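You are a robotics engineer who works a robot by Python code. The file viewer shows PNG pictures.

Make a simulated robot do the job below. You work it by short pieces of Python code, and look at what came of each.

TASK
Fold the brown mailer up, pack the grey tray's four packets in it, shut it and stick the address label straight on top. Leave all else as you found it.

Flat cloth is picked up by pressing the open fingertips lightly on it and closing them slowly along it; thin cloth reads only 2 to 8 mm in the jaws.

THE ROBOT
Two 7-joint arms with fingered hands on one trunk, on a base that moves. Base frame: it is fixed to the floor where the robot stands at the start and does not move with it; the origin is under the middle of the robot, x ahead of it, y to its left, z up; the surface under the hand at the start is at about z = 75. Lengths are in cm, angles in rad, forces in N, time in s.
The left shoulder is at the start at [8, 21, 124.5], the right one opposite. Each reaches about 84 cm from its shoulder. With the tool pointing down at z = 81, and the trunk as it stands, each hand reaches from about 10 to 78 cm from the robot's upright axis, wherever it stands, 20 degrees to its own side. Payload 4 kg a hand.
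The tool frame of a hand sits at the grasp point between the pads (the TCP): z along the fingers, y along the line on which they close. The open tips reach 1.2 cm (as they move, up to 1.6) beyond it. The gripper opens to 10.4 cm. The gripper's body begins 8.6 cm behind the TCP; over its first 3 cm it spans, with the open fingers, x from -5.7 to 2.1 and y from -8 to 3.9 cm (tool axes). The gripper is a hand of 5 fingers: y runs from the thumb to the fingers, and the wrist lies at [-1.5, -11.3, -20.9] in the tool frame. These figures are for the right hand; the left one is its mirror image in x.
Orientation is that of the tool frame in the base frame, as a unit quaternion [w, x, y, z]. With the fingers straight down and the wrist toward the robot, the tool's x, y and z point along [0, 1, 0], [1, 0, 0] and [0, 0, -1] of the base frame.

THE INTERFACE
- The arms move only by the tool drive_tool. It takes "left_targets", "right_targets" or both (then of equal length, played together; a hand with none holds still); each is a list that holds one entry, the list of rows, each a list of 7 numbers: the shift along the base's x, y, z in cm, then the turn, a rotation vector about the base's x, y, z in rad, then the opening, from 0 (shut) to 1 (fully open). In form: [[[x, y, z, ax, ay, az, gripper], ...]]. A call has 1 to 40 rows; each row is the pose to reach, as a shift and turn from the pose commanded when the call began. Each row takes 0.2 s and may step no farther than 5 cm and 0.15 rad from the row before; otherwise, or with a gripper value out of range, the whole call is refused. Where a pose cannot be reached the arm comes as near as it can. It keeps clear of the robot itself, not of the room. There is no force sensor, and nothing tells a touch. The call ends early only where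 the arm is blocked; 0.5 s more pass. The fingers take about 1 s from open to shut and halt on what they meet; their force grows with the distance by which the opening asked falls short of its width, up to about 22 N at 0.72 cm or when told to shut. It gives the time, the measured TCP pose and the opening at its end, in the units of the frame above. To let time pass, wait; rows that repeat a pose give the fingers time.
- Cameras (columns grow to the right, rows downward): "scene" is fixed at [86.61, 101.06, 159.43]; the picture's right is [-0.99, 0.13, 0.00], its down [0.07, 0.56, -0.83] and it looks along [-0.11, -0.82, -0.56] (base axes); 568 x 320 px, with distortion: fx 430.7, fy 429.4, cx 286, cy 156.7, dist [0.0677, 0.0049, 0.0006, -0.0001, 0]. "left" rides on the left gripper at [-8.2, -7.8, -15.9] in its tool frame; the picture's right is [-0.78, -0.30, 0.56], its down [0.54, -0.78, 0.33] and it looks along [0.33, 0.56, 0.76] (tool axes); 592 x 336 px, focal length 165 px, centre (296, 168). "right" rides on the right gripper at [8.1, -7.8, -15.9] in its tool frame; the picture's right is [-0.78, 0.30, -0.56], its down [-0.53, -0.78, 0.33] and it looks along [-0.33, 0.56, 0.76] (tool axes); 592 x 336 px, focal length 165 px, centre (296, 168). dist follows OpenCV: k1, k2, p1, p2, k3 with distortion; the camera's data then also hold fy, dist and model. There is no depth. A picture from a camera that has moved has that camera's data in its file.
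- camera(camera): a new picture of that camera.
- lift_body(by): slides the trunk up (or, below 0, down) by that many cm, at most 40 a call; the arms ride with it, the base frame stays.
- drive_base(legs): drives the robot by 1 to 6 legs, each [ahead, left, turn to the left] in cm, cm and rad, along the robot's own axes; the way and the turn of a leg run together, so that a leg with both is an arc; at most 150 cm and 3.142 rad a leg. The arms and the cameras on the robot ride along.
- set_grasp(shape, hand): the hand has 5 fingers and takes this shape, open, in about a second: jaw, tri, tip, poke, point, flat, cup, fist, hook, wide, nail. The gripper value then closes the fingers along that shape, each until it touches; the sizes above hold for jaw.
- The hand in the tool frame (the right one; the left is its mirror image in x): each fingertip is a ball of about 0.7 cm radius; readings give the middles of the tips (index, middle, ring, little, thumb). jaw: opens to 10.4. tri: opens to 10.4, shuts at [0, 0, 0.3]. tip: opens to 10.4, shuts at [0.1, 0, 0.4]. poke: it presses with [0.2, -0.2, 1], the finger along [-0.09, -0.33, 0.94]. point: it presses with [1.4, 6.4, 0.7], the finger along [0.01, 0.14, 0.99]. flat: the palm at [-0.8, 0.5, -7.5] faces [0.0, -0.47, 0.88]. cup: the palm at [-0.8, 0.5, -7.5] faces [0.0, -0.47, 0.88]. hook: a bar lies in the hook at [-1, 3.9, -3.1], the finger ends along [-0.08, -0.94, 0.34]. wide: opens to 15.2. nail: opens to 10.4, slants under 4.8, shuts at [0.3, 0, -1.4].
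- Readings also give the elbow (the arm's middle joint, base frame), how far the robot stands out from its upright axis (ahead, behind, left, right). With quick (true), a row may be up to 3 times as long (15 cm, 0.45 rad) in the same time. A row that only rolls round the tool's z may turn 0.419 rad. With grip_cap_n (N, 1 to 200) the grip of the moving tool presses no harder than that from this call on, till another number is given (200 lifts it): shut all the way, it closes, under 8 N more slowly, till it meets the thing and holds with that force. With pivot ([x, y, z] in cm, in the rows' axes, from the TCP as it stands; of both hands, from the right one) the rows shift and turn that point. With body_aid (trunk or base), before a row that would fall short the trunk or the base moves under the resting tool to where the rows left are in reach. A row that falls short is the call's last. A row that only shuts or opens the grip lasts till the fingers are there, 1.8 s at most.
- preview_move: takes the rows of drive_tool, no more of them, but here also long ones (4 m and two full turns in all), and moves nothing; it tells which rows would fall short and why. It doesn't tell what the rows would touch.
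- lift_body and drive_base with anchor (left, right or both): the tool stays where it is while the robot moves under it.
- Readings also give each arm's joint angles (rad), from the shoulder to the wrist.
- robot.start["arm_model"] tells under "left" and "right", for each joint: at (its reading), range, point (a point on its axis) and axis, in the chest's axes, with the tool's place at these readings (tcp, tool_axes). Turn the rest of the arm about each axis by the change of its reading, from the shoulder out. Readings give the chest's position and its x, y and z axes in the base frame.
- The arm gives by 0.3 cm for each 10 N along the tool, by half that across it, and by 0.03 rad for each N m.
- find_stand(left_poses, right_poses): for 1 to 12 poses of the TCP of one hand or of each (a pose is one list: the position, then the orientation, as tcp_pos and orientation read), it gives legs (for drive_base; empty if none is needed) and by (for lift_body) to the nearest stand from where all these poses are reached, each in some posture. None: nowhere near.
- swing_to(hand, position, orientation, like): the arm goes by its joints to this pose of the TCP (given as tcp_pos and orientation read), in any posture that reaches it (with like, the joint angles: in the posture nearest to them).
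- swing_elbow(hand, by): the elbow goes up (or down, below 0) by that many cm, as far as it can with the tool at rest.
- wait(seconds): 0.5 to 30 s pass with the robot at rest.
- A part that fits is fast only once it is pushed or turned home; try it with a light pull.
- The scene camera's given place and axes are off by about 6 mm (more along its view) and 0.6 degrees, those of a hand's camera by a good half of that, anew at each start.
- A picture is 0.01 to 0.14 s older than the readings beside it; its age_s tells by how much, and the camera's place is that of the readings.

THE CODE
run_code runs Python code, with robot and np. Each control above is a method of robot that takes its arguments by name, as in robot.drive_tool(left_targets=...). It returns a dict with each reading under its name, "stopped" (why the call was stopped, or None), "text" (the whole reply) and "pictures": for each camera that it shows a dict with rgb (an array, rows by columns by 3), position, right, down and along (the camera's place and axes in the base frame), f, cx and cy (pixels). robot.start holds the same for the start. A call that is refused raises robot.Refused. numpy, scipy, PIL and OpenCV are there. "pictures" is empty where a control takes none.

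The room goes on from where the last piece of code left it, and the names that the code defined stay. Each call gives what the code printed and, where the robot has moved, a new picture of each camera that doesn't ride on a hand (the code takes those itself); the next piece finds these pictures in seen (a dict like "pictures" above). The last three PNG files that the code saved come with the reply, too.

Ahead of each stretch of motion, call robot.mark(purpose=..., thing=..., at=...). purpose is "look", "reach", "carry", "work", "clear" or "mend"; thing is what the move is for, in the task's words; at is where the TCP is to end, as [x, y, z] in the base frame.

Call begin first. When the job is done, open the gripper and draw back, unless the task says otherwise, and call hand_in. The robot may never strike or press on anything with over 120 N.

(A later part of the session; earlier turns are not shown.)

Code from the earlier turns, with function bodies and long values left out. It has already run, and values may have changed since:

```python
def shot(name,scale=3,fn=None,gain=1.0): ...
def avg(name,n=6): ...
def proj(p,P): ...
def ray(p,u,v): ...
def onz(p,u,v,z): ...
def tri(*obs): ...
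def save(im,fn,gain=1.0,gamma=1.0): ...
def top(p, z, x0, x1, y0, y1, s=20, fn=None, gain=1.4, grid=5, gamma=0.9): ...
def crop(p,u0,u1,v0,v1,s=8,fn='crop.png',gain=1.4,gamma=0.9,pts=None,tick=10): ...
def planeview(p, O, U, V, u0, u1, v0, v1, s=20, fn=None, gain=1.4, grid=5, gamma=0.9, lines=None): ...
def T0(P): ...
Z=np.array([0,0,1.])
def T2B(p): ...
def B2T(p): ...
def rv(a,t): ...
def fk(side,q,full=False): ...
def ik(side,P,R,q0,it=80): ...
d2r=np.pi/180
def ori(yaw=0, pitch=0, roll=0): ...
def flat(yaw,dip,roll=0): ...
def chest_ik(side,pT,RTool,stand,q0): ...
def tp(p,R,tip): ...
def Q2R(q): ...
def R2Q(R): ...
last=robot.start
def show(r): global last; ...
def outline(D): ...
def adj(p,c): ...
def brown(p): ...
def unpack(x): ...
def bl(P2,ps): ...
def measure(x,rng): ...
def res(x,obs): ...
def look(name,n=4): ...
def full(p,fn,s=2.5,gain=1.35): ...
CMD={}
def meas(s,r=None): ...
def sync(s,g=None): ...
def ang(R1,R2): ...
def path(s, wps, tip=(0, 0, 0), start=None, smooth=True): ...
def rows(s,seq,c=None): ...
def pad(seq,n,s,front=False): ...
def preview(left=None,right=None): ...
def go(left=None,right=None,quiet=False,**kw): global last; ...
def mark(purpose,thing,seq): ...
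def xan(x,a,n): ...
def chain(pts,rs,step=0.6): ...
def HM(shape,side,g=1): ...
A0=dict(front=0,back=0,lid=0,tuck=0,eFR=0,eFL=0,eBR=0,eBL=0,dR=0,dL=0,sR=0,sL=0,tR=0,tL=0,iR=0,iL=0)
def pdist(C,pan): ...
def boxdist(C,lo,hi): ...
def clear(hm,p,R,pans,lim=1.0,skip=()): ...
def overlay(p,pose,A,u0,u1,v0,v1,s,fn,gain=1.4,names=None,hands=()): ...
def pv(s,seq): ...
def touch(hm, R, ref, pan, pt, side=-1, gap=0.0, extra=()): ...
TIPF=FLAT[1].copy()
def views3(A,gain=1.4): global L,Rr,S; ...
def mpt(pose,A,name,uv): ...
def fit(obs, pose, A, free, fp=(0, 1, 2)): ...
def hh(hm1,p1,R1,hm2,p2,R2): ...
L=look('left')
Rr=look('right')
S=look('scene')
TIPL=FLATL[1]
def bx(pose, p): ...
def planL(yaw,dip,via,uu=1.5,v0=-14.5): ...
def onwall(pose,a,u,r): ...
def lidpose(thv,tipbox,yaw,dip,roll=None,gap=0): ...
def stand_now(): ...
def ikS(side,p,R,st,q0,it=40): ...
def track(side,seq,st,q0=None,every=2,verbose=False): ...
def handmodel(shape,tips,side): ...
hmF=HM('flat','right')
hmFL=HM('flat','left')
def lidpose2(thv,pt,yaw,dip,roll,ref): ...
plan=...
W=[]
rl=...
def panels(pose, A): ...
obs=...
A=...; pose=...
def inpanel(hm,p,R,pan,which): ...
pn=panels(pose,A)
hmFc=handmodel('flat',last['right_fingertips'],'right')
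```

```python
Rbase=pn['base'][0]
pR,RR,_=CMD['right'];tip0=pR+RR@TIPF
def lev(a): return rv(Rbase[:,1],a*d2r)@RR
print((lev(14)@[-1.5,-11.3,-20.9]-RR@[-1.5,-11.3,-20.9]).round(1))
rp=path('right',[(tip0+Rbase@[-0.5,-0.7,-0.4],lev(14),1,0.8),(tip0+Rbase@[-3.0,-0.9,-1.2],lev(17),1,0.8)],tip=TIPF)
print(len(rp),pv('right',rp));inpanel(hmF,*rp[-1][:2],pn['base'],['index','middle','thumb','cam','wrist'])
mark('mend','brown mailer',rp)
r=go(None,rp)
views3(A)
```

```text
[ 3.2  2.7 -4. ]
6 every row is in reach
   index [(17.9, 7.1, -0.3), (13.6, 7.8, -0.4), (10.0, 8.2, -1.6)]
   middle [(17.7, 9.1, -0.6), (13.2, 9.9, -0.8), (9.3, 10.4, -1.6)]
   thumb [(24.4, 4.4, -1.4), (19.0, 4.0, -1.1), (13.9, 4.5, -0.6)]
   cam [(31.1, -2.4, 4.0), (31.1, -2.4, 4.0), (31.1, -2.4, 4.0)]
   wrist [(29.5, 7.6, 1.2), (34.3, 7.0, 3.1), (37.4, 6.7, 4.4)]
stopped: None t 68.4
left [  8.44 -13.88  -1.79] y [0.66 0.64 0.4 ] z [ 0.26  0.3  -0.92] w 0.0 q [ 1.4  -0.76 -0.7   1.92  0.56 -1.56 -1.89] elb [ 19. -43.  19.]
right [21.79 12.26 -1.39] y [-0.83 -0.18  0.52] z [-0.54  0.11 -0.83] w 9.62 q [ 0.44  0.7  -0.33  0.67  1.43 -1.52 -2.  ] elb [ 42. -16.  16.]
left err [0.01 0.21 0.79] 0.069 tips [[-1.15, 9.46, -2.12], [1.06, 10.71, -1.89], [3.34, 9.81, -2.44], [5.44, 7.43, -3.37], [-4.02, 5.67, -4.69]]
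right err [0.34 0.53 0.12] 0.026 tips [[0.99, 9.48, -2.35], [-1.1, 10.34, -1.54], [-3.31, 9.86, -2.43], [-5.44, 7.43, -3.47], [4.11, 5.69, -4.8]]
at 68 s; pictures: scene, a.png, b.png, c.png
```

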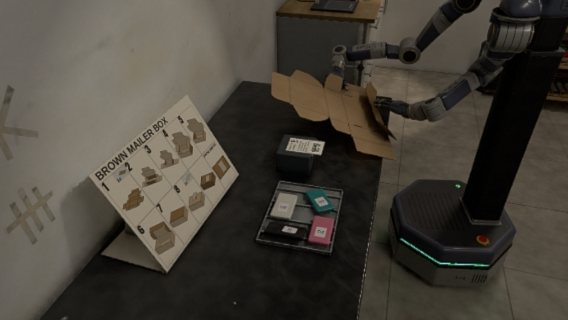

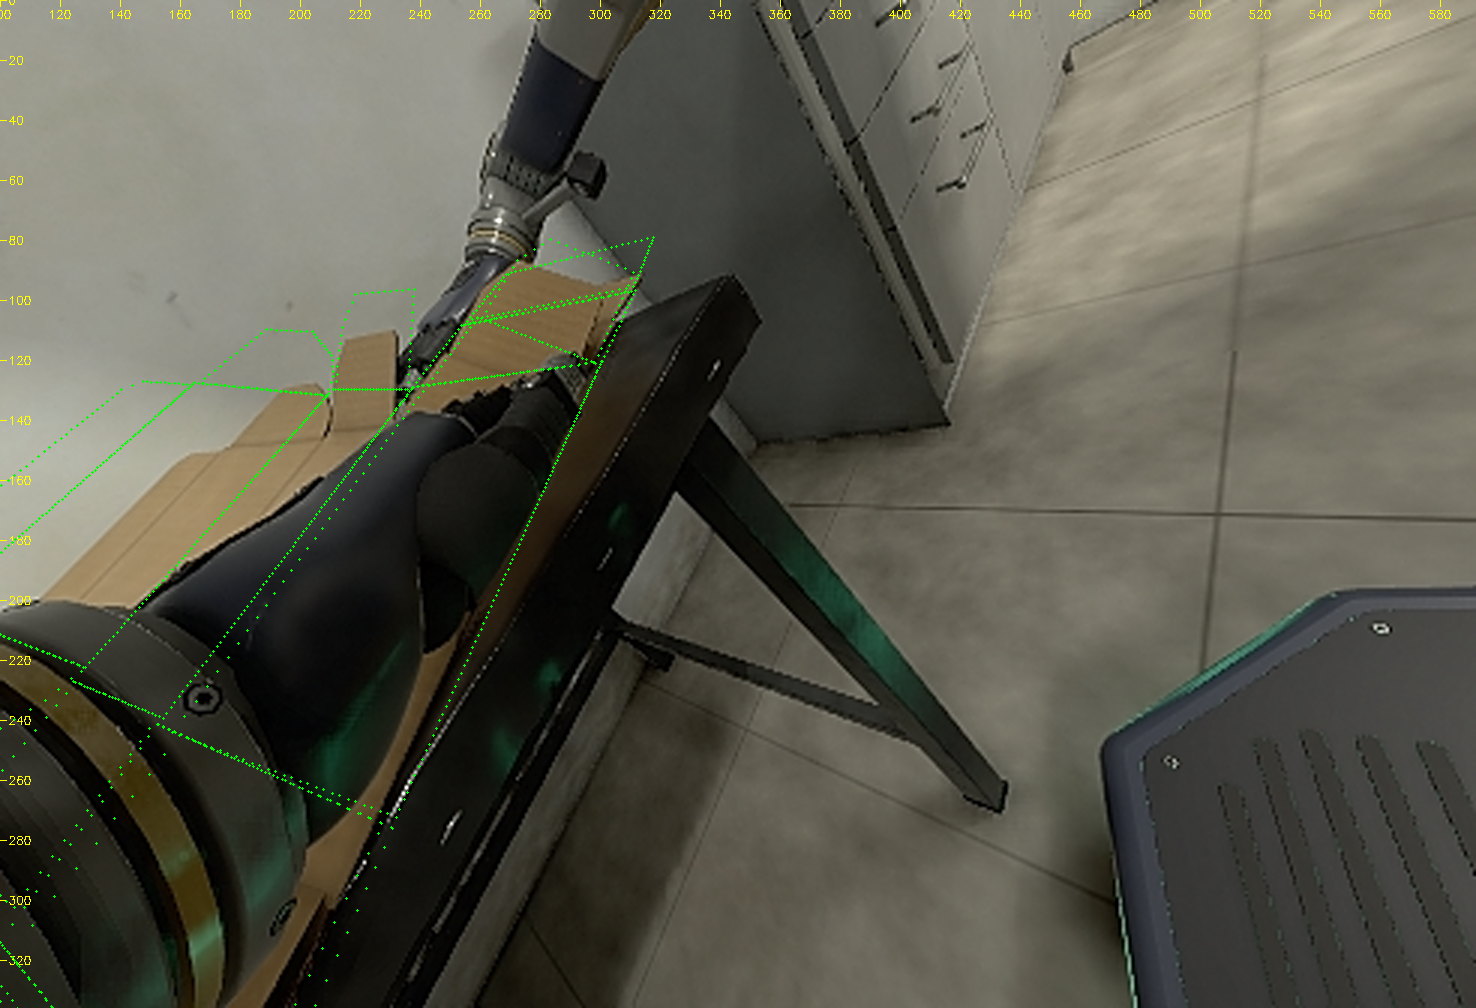

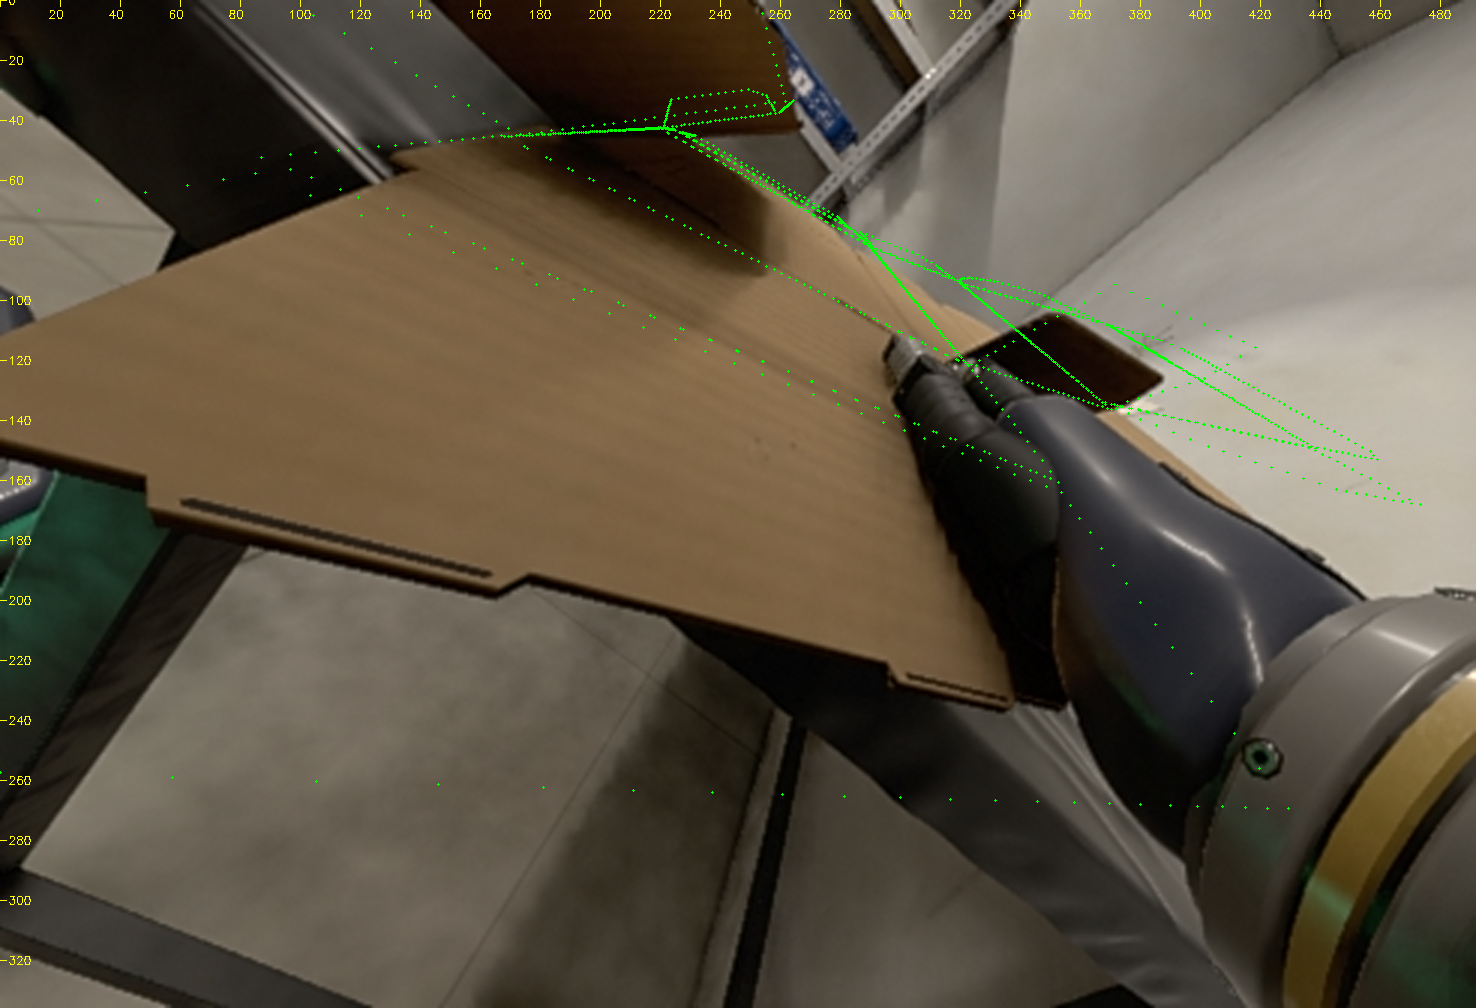

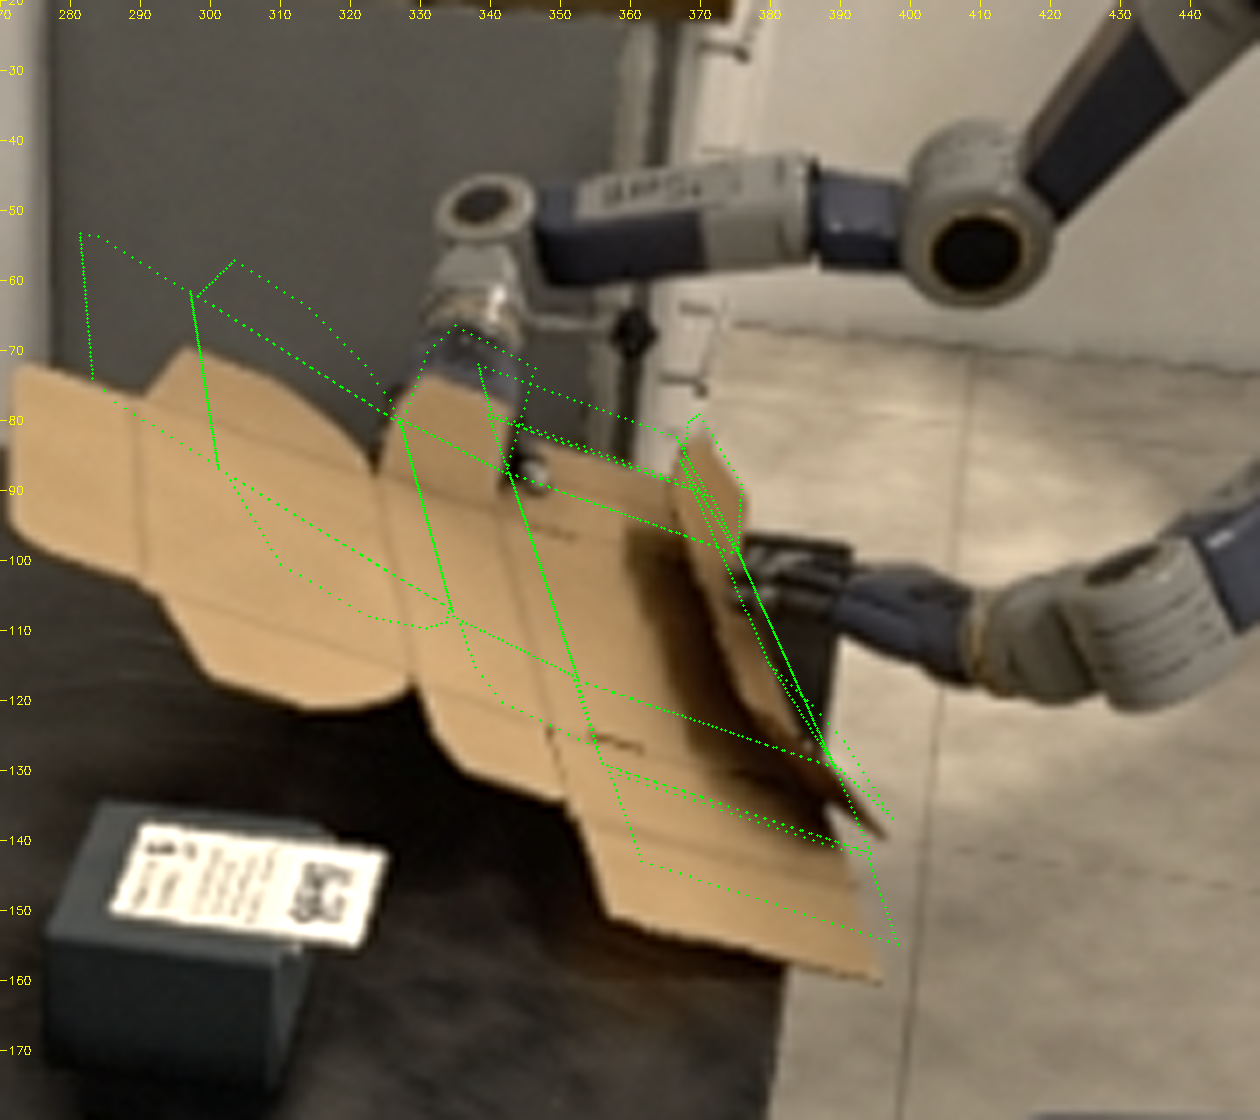

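```python
obs=[(Rr,'iR',(28.28,7.1),(356,236)),(Rr,'sR',(20.1,-7.75),(130,52)),(Rr,'eBR',(19.1,13.7),(388,126)),(Rr,'eBR',(19.1,8),(353,104)),
(S,'iL',(-28.28,7.1),(357,151)),(S,'iL',(-28.28,-7.1),(396,160.5)),(S,'base',(-11.47,4.05),(358,126)),(S,'base',(11.47,4.05),(349,95.7)),(S,'dL',(-18,27.2),(300.5,117)),(S,'dR',(18,27.2),(297,70)),(S,'eFL',(-19.1,-8),(396.5,139.5)),(L,'eBR',(19.1,8),(232,110)),(L,'dR',(18,27.2),(194,129)),(L,'eFR',(19.1,-13.7),(272,87))]
pose,A=fit(obs,pose,A,['back','sR','lid','front','eBR'],fp=(0,1,2,4,5))
pn=panels(pose,A);inpanel(handmodel('flat',last['right_fingertips'],'right'),*meas('right'),pn['base'],['index','middle','ring','little','thumb','cam','wrist'])
overlay(S,pose,A,260,440,20,180,7,'c.png',1.8)
```

```text
pose [ 4.72 -2.08 16.17  0.31 16.05 -2.09] {'back': np.float64(4.5), 'sR': np.float64(-6.2), 'lid': np.float64(2.6), 'front': np.float64(144.8), 'eBR': np.float64(38.7)} res [ 0.6  0.3  0.4  0.6  0.3  0.8 -0.6 -1.   0.   2.   0.3  1.5  0.7  0.7
  1.6  0.5  0.4  0.1  1.4 -0.8 -0.3  3.1  0.6 -0.5  1.4 -0.   2.8  1.2]
   index [(21.1, 7.5, 0.7), (16.9, 8.3, 1.2), (13.3, 8.8, -0.0)]
   middle [(20.9, 9.5, 0.6), (16.4, 10.4, 0.5), (12.5, 11.1, -0.5)]
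   ring [(21.8, 11.2, 0.4), (17.5, 12.2, 0.2), (13.8, 13.1, -0.1)]
   little [(23.0, 12.8, -0.0), (19.5, 13.9, 0.2), (16.8, 14.7, -0.7)]
   thumb [(27.6, 5.0, -0.8), (22.2, 4.5, -0.4), (17.2, 5.0, 0.4)]
   cam [(34.4, -2.3, 3.8), (34.4, -2.3, 3.8), (34.4, -2.3, 3.8)]
   wrist [(32.8, 7.9, 1.9), (37.5, 7.2, 3.7), (40.7, 6.7, 4.9)]
at 68 s; pictures: c.png
```

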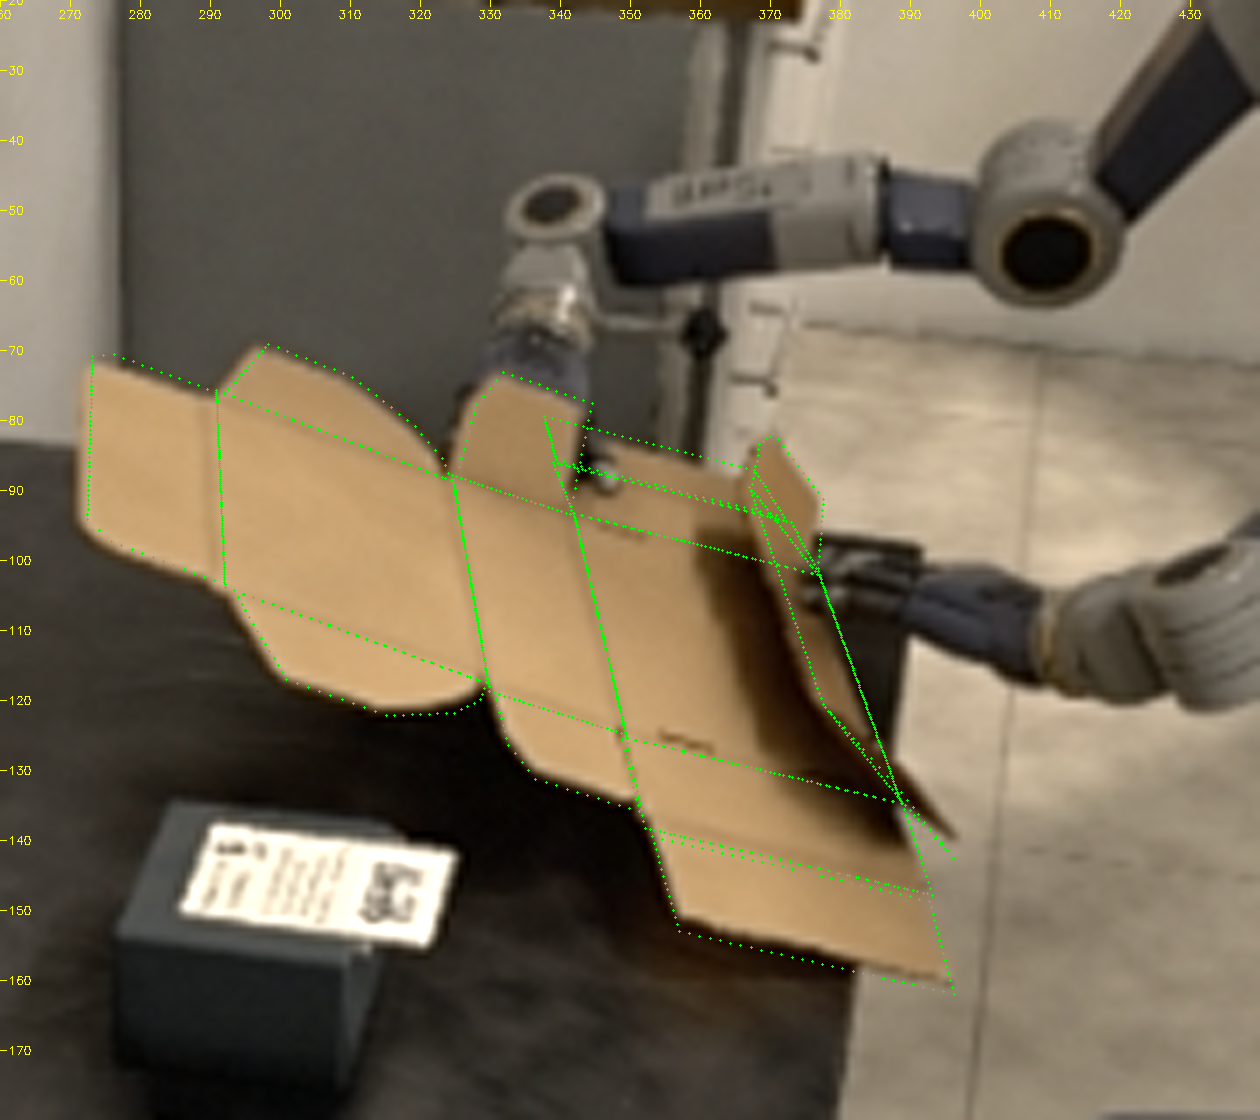

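```python
pf=[pose[0],pose[1],pose[2],0.0];yw=pf[2]
Rl=flat(yw+77,12)
rp=path('right',[(bx(pf,(14.6,11.3,1.0)),Rl,1,1.2),(bx(pf,(20.8,11.0,1.1)),Rl,1,1.8),(bx(pf,(20,9.5,4.5)),flat(yw+80,18),1,2),(bx(pf,(9.5,6.2,4)),flat(yw+82,22),1,3),(bx(pf,(8,6,-0.2)),flat(yw+82,22),1,1.2)],tip=TIPF)
pn=panels(pf,{**A0,'front':138,'eFR':-15,'eFL':-15,'eBR':14})
for b in rp: print(clear(hmF,*b[:2],pn,0.6),hh(hmF,*b[:2],hmFL,*meas('left')))
print(pv('right',rp))
```

```text
[] thumb/middle 13.3
[] thumb/middle 13.8
['eBR-index 0.1'] thumb/middle 14.3
['eBR-index -0.5', 'table-index 0.4'] thumb/middle 14.9
['eBR-index -0.8', 'table-index 0.3'] thumb/middle 15.5
['eBR-middle -0.8', 'table-index 0.3'] thumb/middle 16.7
['eBR-middle -0.2', 'table-index 0.3'] thumb/middle 18.4
['table-index 0.4'] thumb/middle 19.6
[] thumb/middle 19.7
[] index/middle 18.6
[] index/middle 17.1
[] index/middle 14.3
[] thumb/middle 11.0
[] thumb/middle 8.9
[] thumb/middle 8.4
[] thumb/middle 7.9
['base-middle 0.5'] thumb/middle 7.6
['base-middle -0.7', 'back-ring -0.5', 'eBR-little 0.4', 'table-middle -0.7'] thumb/middle 7.8
every row is in reach
at 68 s; pictures: scene
```

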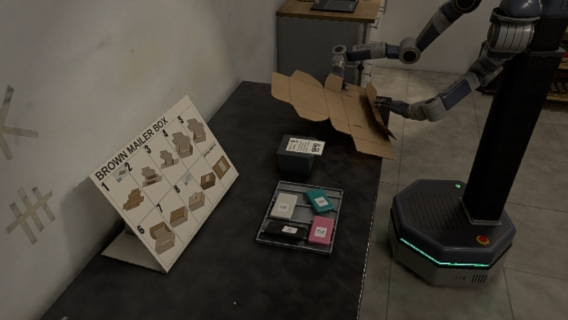

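```python
rp=path('right',[(bx(pf,(14.6,11.3,1.0)),Rl,1,1.2),(bx(pf,(21,11.0,1.1)),Rl,1,1.8),(bx(pf,(20,9.5,4.8)),flat(yw+80,18),1,2),(bx(pf,(11,6.6,4.2)),flat(yw+82,22),1,3)],tip=TIPF)
mark('mend','brown mailer',rp)
r=go(None,rp)
pose=pf;A={**A0,'front':138,'eFR':-15,'eFL':-15,'eBR':14};views3(A)
```

```text
stopped: None t 72.5
left [  8.5  -13.9   -1.98] y [0.66 0.65 0.37] z [ 0.26  0.27 -0.93] w 0.0 q [ 1.4  -0.76 -0.72  1.92  0.53 -1.56 -1.86] elb [ 19. -43.  19.]
right [24.17  7.95  1.58] y [-0.99 -0.14  0.1 ] z [-0.1  -0.01 -0.99] w 0.02 q [ 0.52  0.68 -0.58  1.13  1.11 -1.61 -1.42] elb [ 44. -17.  15.]
left err [0.08 0.19 0.6 ] 0.035 tips [[-1.12, 9.39, -2.13], [1.06, 10.71, -1.89], [3.34, 9.81, -2.44], [5.51, 7.6, -3.56], [-4.02, 5.67, -4.69]]
right err [0.35 0.13 0.32] 0.007 tips [[1.2, 9.61, -2.39], [-1.1, 10.34, -1.54], [-3.31, 9.86, -2.43], [-5.47, 7.64, -3.6], [3.97, 5.63, -4.72]]
at 72 s; pictures: scene, a.png, b.png, c.png
```

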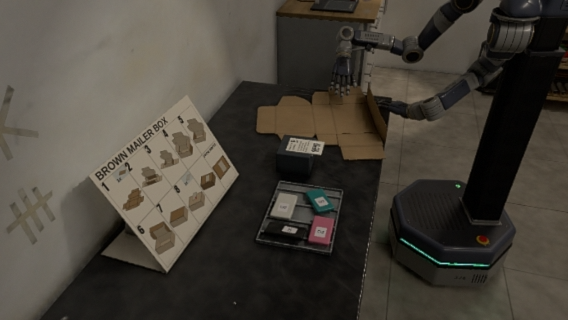

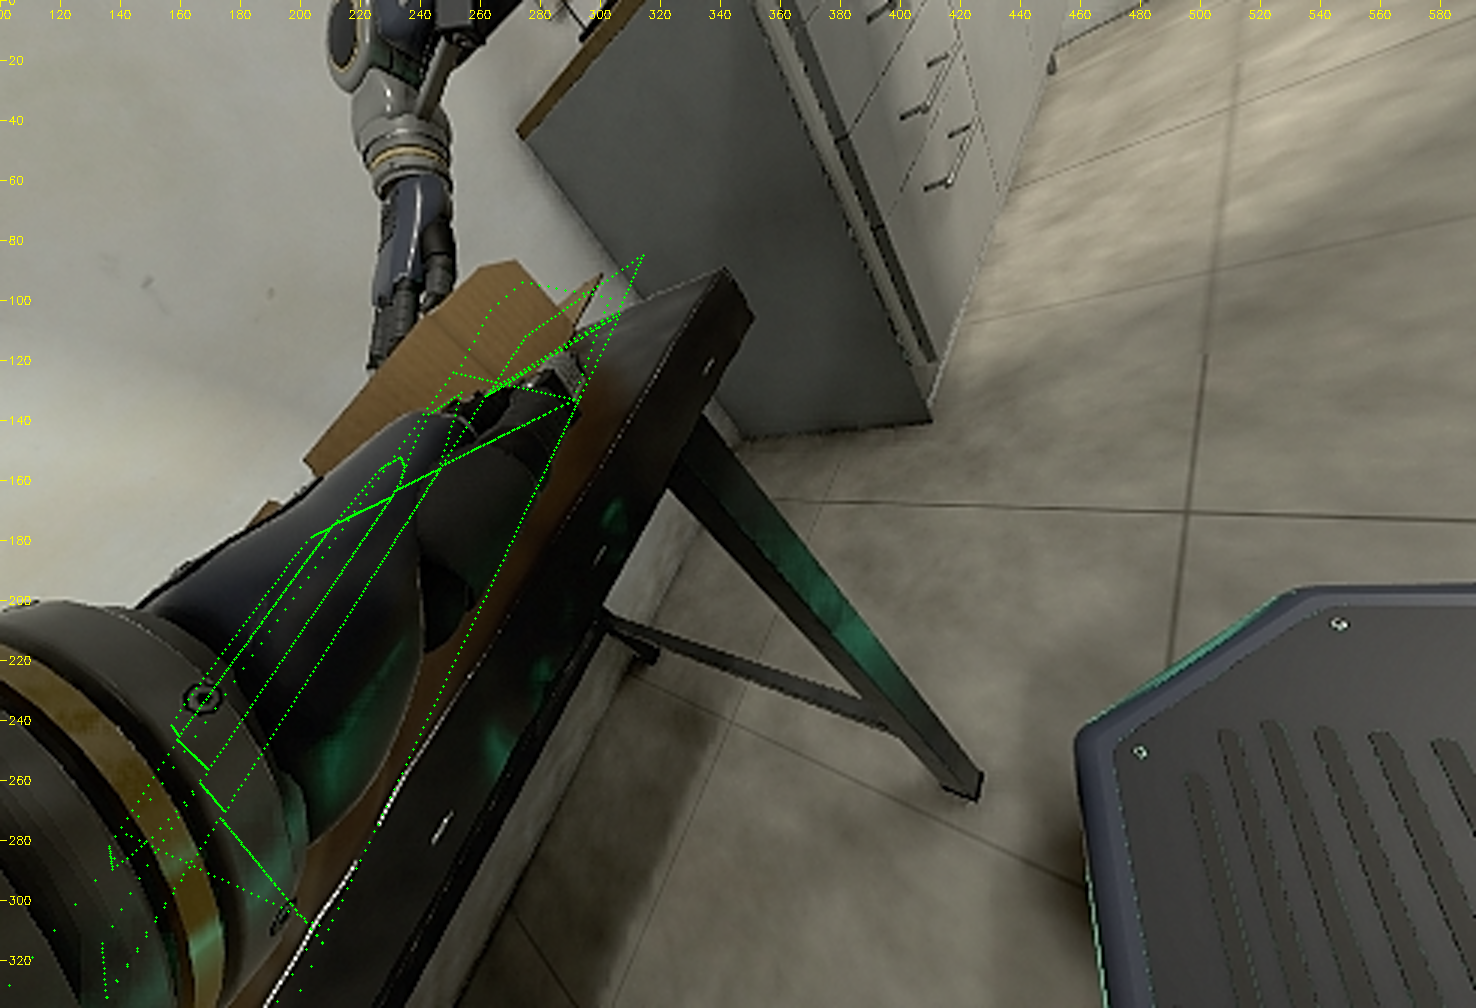

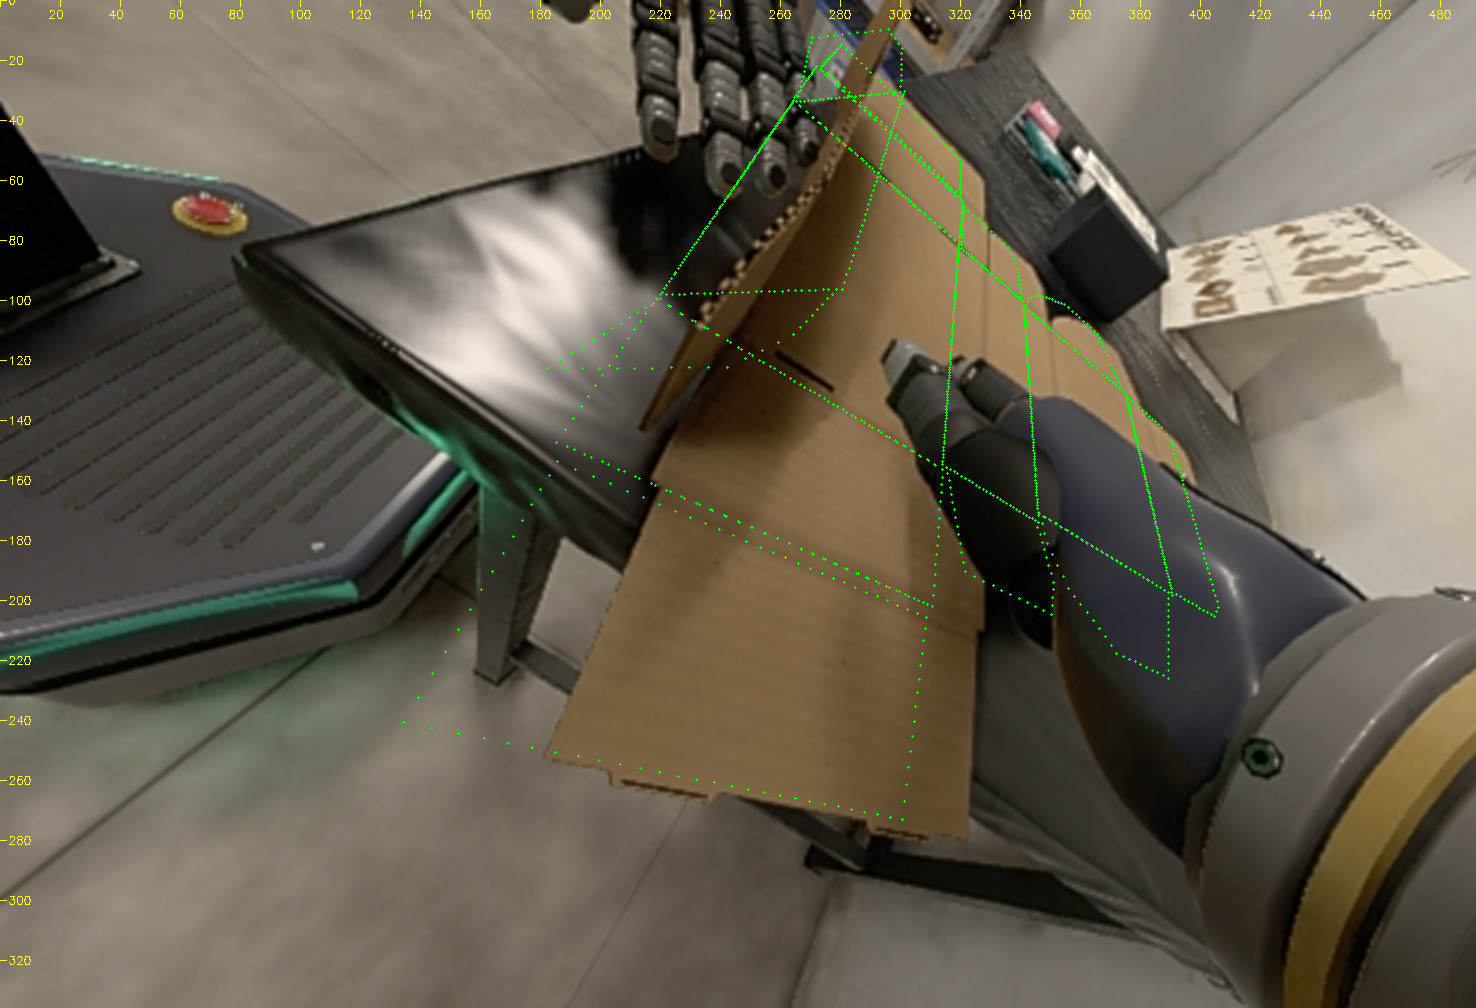

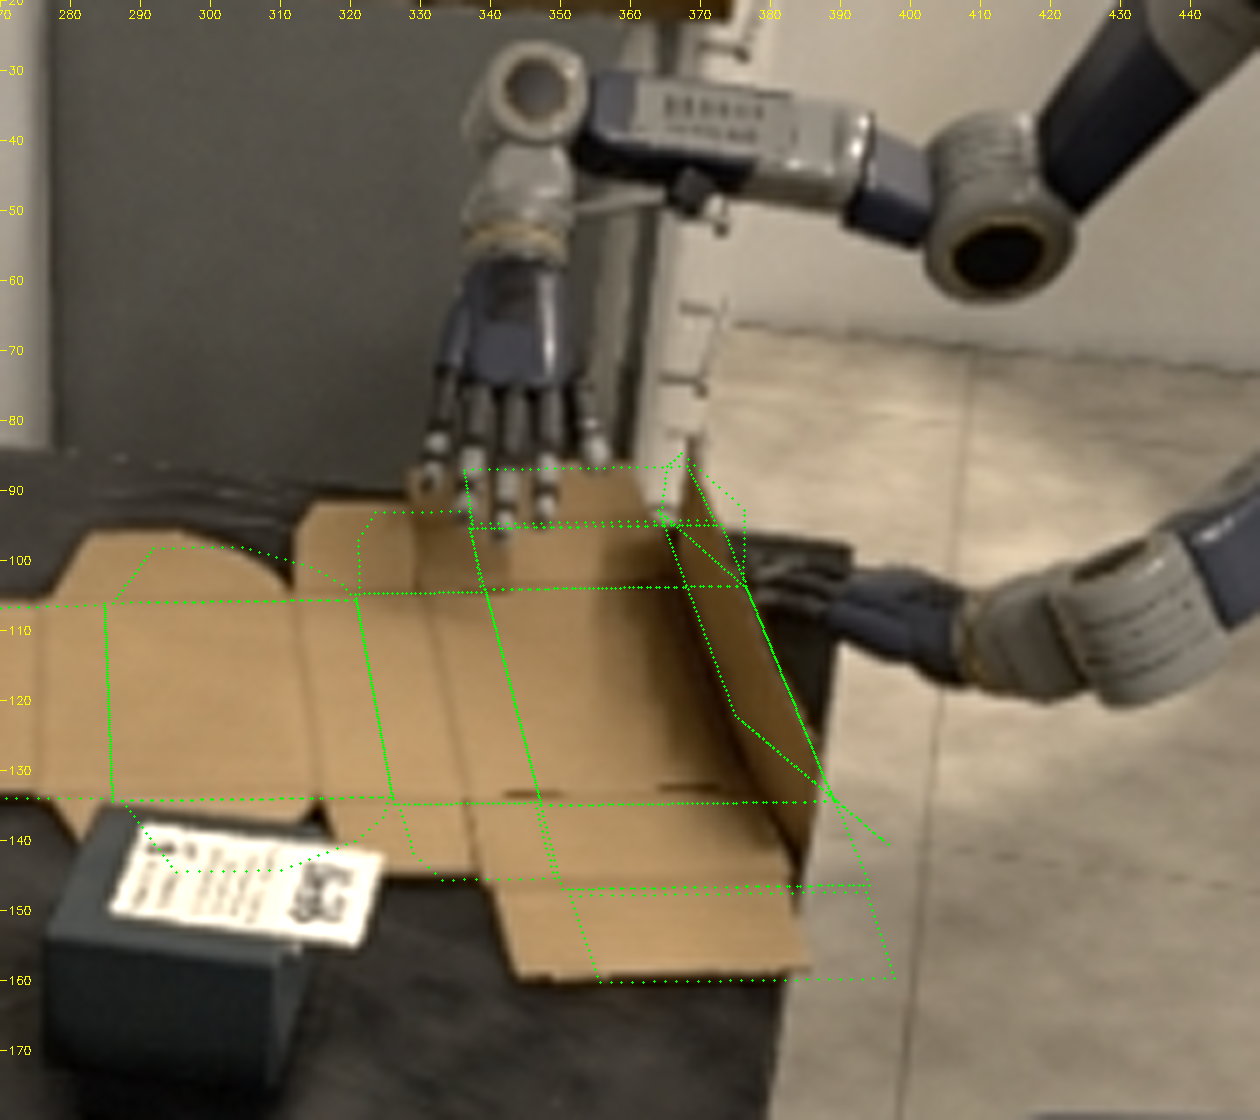

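```python
obs=[(Rr,'iR',(28.28,7.1),(322.5,279)),(Rr,'iR',(28.28,-7.1),(182,253)),(Rr,'sR',(20.1,-7.75),(218,161)),(Rr,'base',(11.47,-4.05),(268,123.5)),(Rr,'iL',(-28.28,7.1),(328.5,60)),(Rr,'eFR',(19.1,-8),(214,143)),(Rr,'eFR',(19.1,-13.7),(234,108)),
(S,'iL',(-28.28,7.1),(343.5,159.5)),(S,'iL',(-28.28,-7.1),(386,158.5)),(S,'base',(-11.47,4.05),(346,133.3)),(S,'base',(-11.47,-4.05),(368.5,132.5)),(S,'dR',(18,27.2),(282.5,96)),(L,'eFR',(19.1,-13.7),(272,87)),(L,'iR',(28.28,-7.1),(301,91)),(L,'front',(1.1,-15.43),(201.5,153.5))]
pose,A=fit(obs,pose,{**A,'front':90},['front','eFR'],fp=(0,1,2))
hmLc=handmodel('flat',last['left_fingertips'],'left');print(clear(hmLc,*meas('left'),panels(pose,A),3))
overlay(Rr,pose,A,180,340,0,170,8,'b.png');overlay(L,pose,A,160,320,70,200,8,'a.png')
```

```text
pose [ 3.86  1.2  15.38  0.  ] {'front': np.float64(94.6), 'eFR': np.float64(-11.3)} res [-0.4  0.3  1.1 -2.8  0.6  0.7  1.1  2.7  0.7  2.  -3.   2.1 -1.   3.
  1.   0.7  0.6  1.5  1.4  0.7  0.8  1.4  2.1  1.9  3.1  1.   3.5  0.9
  2.5  5.6]
['front-little 0.1', 'table-index 2.9']
at 72 s; pictures: b.png, a.png
```

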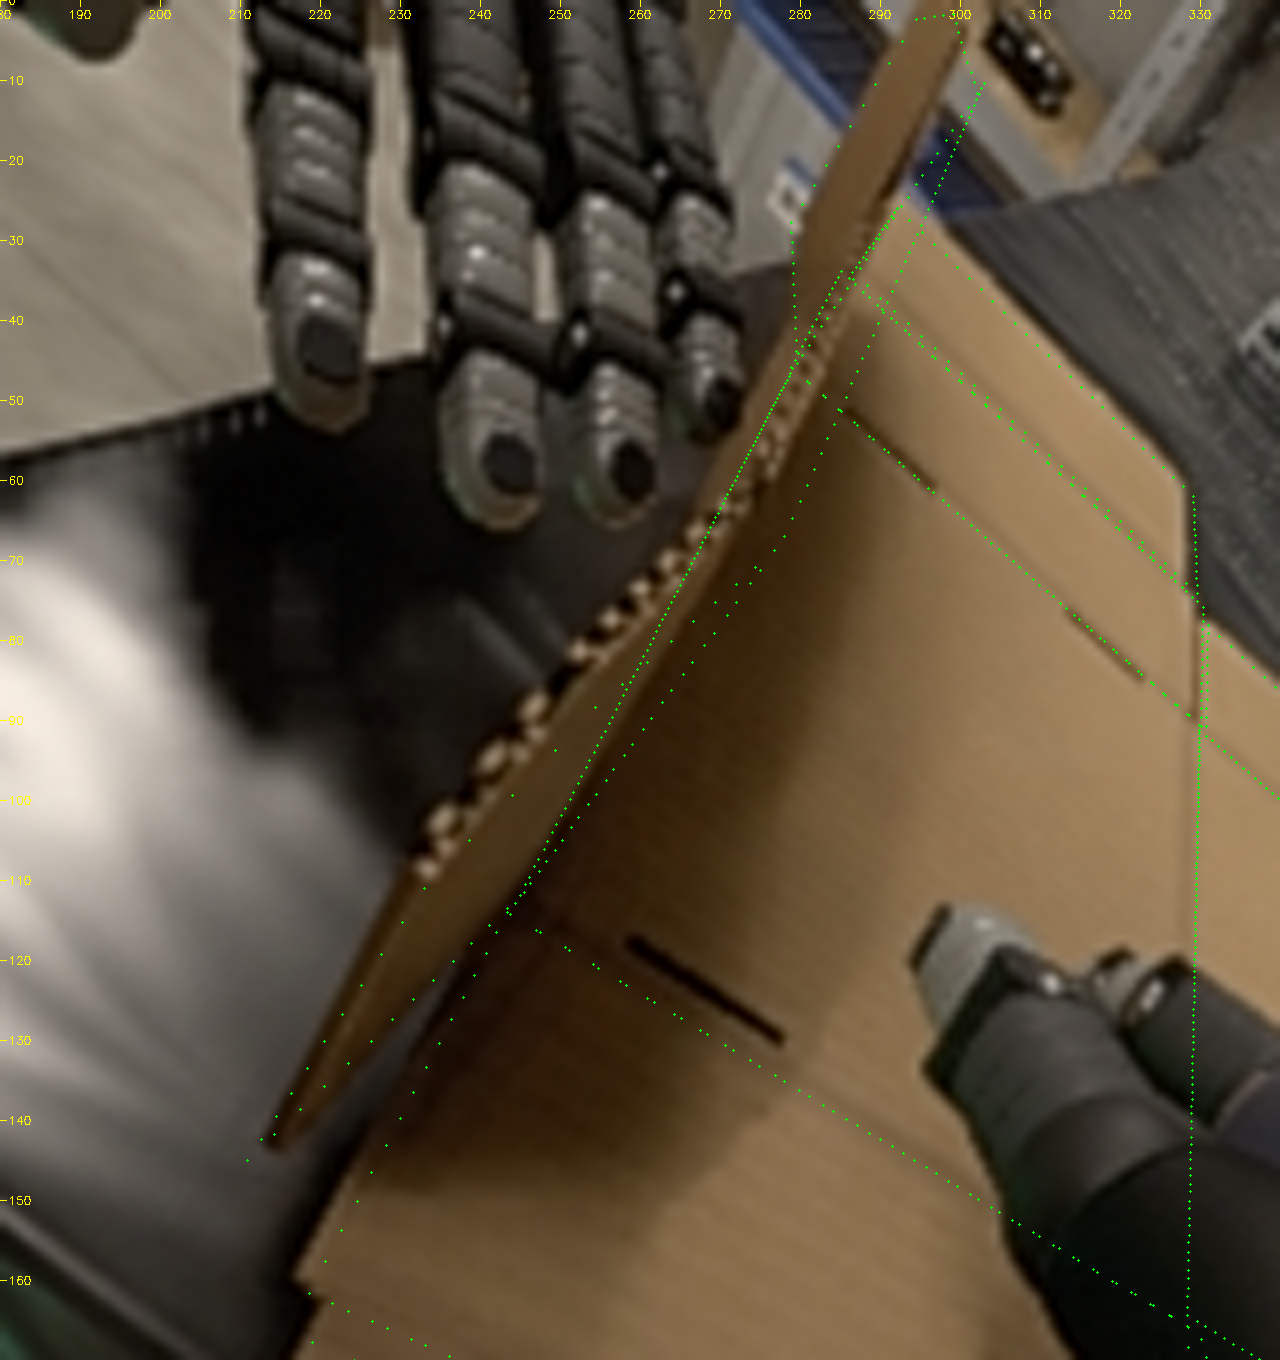

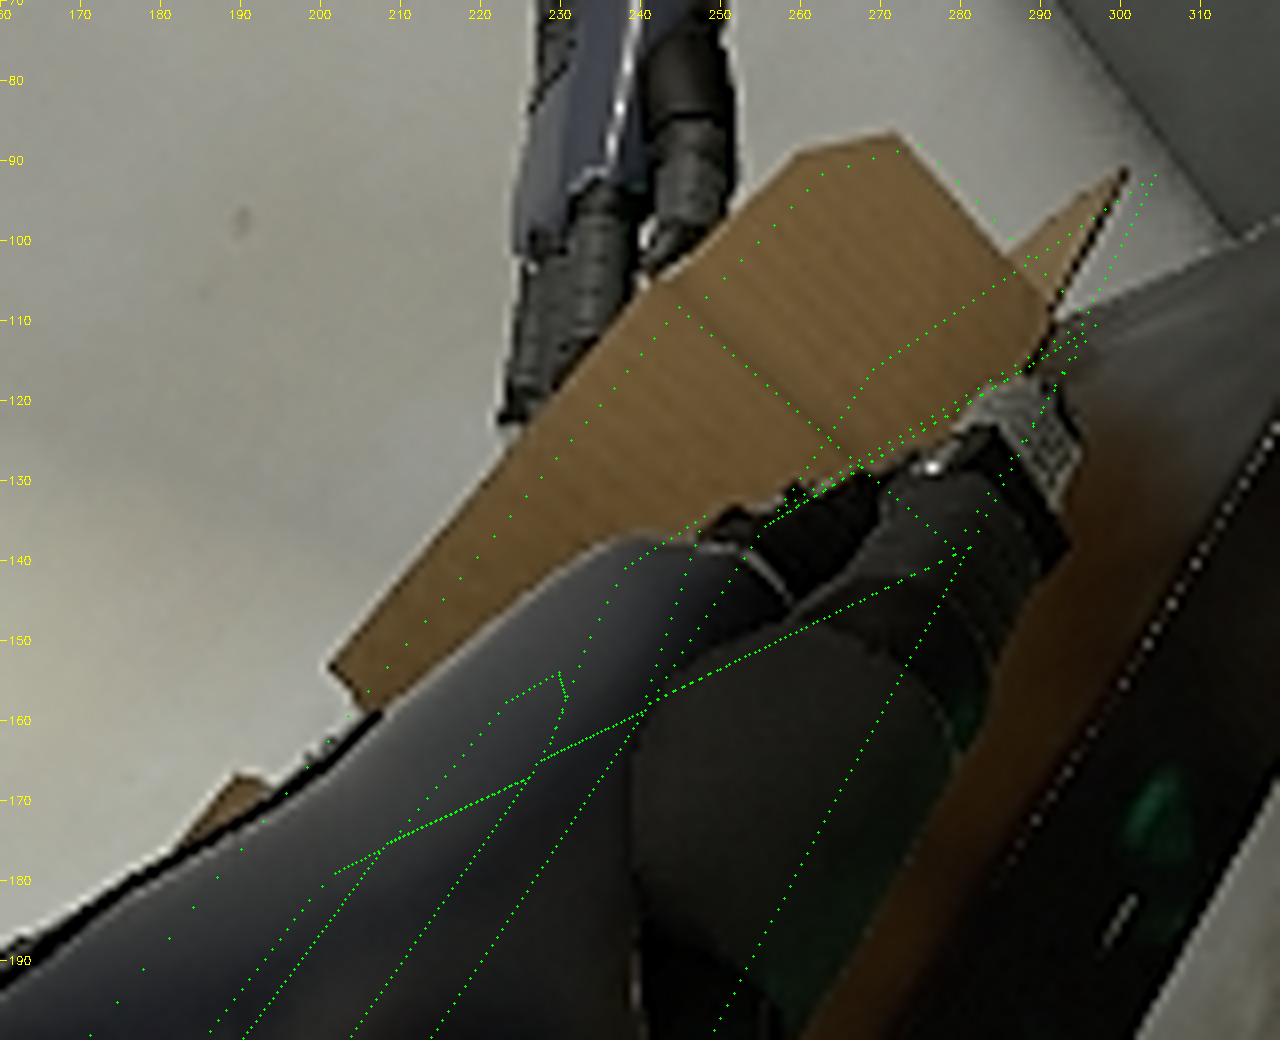

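```python
sync('left');sync('right')
A={**A0,'front':88,'eBR':8,'eFR':-8,'eFL':-8};yw=pose[2]
poseB=[13.0,-3.0,0,0.0]
tipL=CMD['left'][0]+CMD['left'][1]@TIPL
RpL=ori(yw,3);gL_up=onwall(pose,88,-1,12.0)
lp=path('left',[(tipL+[-1,-3.5,2.5],flat(-40,10),1,2),(tipL+[-3,-2,10],flat(-20,18),1,3),(gL_up+RpL@TIPL,RpL,1,3)],tip=TIPL)
pn=panels(pose,A);print([clear(hmFL,*b[:2],pn,1) for b in lp])
ld=path('left',[(onwall(pose,88,-1,9.5),None,0.4,1.5,3),(onwall(pose,88,-1,5.2),None,0.3,1.5)],start=lp[-1])
lc=path('left',[(onwall(poseB,88,-1,5.3),ori(0,3),0,1.4)],start=ld[-1])
holdL=bx(poseB,(2.5,-2.2,0.7))
lh=path('left',[(onwall(poseB,88,-1,10.5),None,0.4,2.2),(bx(poseB,(1,-3,10.5)),ori(-55,0),0.9,3),(holdL+[0,0,5],ori(-88),1,3),(holdL,None,1,1.5)],start=lc[-1])
print(len(lp),pv('left',lp));print(pv('left',lp+ld+lc+lh))
pn=panels(poseB,A);print([clear(HM('jaw','left',b[2]),*b[:2],pn,1) for b in lh])
```

```text
[[], [], [], [], [], [], [], [], [], [], []]
11 left hand would fall short: row 4, 5, 6, 7, 8, 9, 10, 11 (row 4: the arm would meet the robot's body; short by 1.1 cm and 0.035 rad; another posture of the arm reaches the last pose; with body_aid the robot looks for a place from which the rows are in reach)
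left hand would fall short: row 4, 5, 6, 7, 8, 9, 10, 11, 12, 13, 14, 15, 16, 17, 18, 19, 20, 21, 22, 23, 24, 25, 26, 27, 28, 29, 30, 36, 37, 38, 39, 40 (row 4: the arm would meet the robot's body; short by 1.1 cm and 0.035 rad; another posture of the arm reac
[['front-index 0.7'], [], [], [], [], [], [], [], [], [], [], [], [], [], [], [], [], ['base-middle -0.5', 'table-middle -0.3']]
at 72 s; pictures: scene
```

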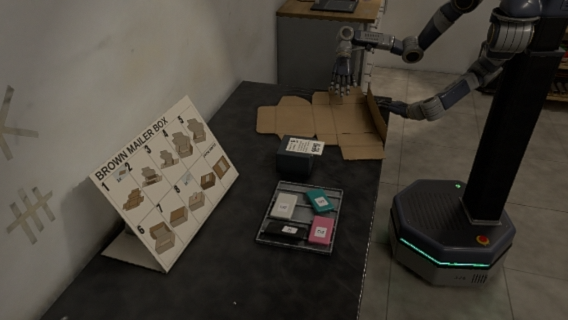

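```python
print(last['left_joint angles'],B2T(last['left_elbow']))
for yv,dv,via in[(-45,14,(-2,-2,11)),(-45,25,(-3,0,13)),(-55,25,(-6,2,13)),(-50,30,(-8,6,14)),(-40,28,(-6,8,16))]:
    lp=path('left',[(tipL+[-0.5,-2,3],flat(-45,9),1,2),(tipL+via,flat(yv,dv),1,3),(gL_up+RpL@TIPL,RpL,1,3)],tip=TIPL)
    print(yv,dv,via,len(lp),pv('left',lp)[:170])
```

```text
[1.405, -0.756, -0.724, 1.916, 0.531, -1.557, -1.861] [ 18.83902113 -43.18606584  18.55      ]
-45 14 (-2, -2, 11) 13 left hand would fall short: row 8, 9, 10, 11, 12, 13 (row 8: the arm would meet the robot's body; short by 0.6 cm and 0.122 rad; another posture of the arm reaches the la
-45 25 (-3, 0, 13) 14 every row is in reach
-55 25 (-6, 2, 13) 16 left hand would fall short: row 5, 6, 7, 8, 9, 10 (row 5: joint 1, 6 at its end (1 is at the shoulder); short by 1.1 cm and 0.017 rad; another posture of the arm reaches 
-50 30 (-8, 6, 14) 16 left hand would fall short: row 5, 6, 7, 8, 9, 10, 11 (row 5: joint 1, 6 at its end (1 is at the shoulder); short by 1.2 cm and 0.017 rad; another posture of the arm reac
-40 28 (-6, 8, 16) 15 left hand would fall short: row 6, 7, 8, 9 (row 6: joint 1 at its end (1 is at the shoulder); short by 2.2 cm and 0.035 rad; another posture of the arm reaches the last p
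at 72 s; pictures: scene
```

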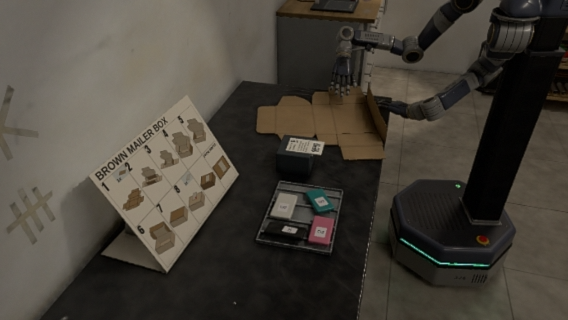

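```python
lp=path('left',[(tipL+[-0.5,-2,3],flat(-45,9),1,2),(tipL+(-3,0,13),flat(-45,25),1,3),(gL_up+RpL@TIPL,RpL,1,3)],tip=TIPL)
pn=panels(pose,A);print([clear(hmFL,*b[:2],pn,1) for b in lp])
print(pv('left',lp+ld+lc));print(pv('left',lp+ld+lc+lh))
pose_keep=pose;pose=poseB;Rb=np.eye(3)
p_,Rs,_=lidpose2(0,(14.6,22.0),66,6,0,TIPF);pose=pose_keep
tipS=p_+Rs@TIPF;print(tipS)
tR=CMD['right'][0]+CMD['right'][1]@TIPF
rp=path('right',[(tR+[8,2,2],flat(88,16),1,3),(tipS+[4.5,-1,6],Rs,1,3.5)],tip=TIPF);print(len(rp),pv('right',rp),[hh(hmF,*b[:2],hmFL,*a[:2]) for a,b in zip(lp,rp)])
```

```text
[['front-little 0.8'], [], [], [], [], [], [], [], [], [], [], [], [], []]
every row is in reach
left hand would fall short: row 36, 37, 38, 39, 40 (row 36: joint 1, 2 at its end (1 is at the shoulder); short by 0.7 cm and 0.07 rad; another posture of the arm reaches the last pose; with body_aid the robot looks for a place from which the rows are in reach
[27.6        19.         -2.01599697]
7 every row is in reach ['thumb/middle 12.9', 'thumb/middle 15.2', 'thumb/middle 17.5', 'thumb/middle 20.5', 'thumb/middle 24.1', 'thumb/middle 27.5', 'thumb/middle 31.0']
at 72 s; pictures: scene
```

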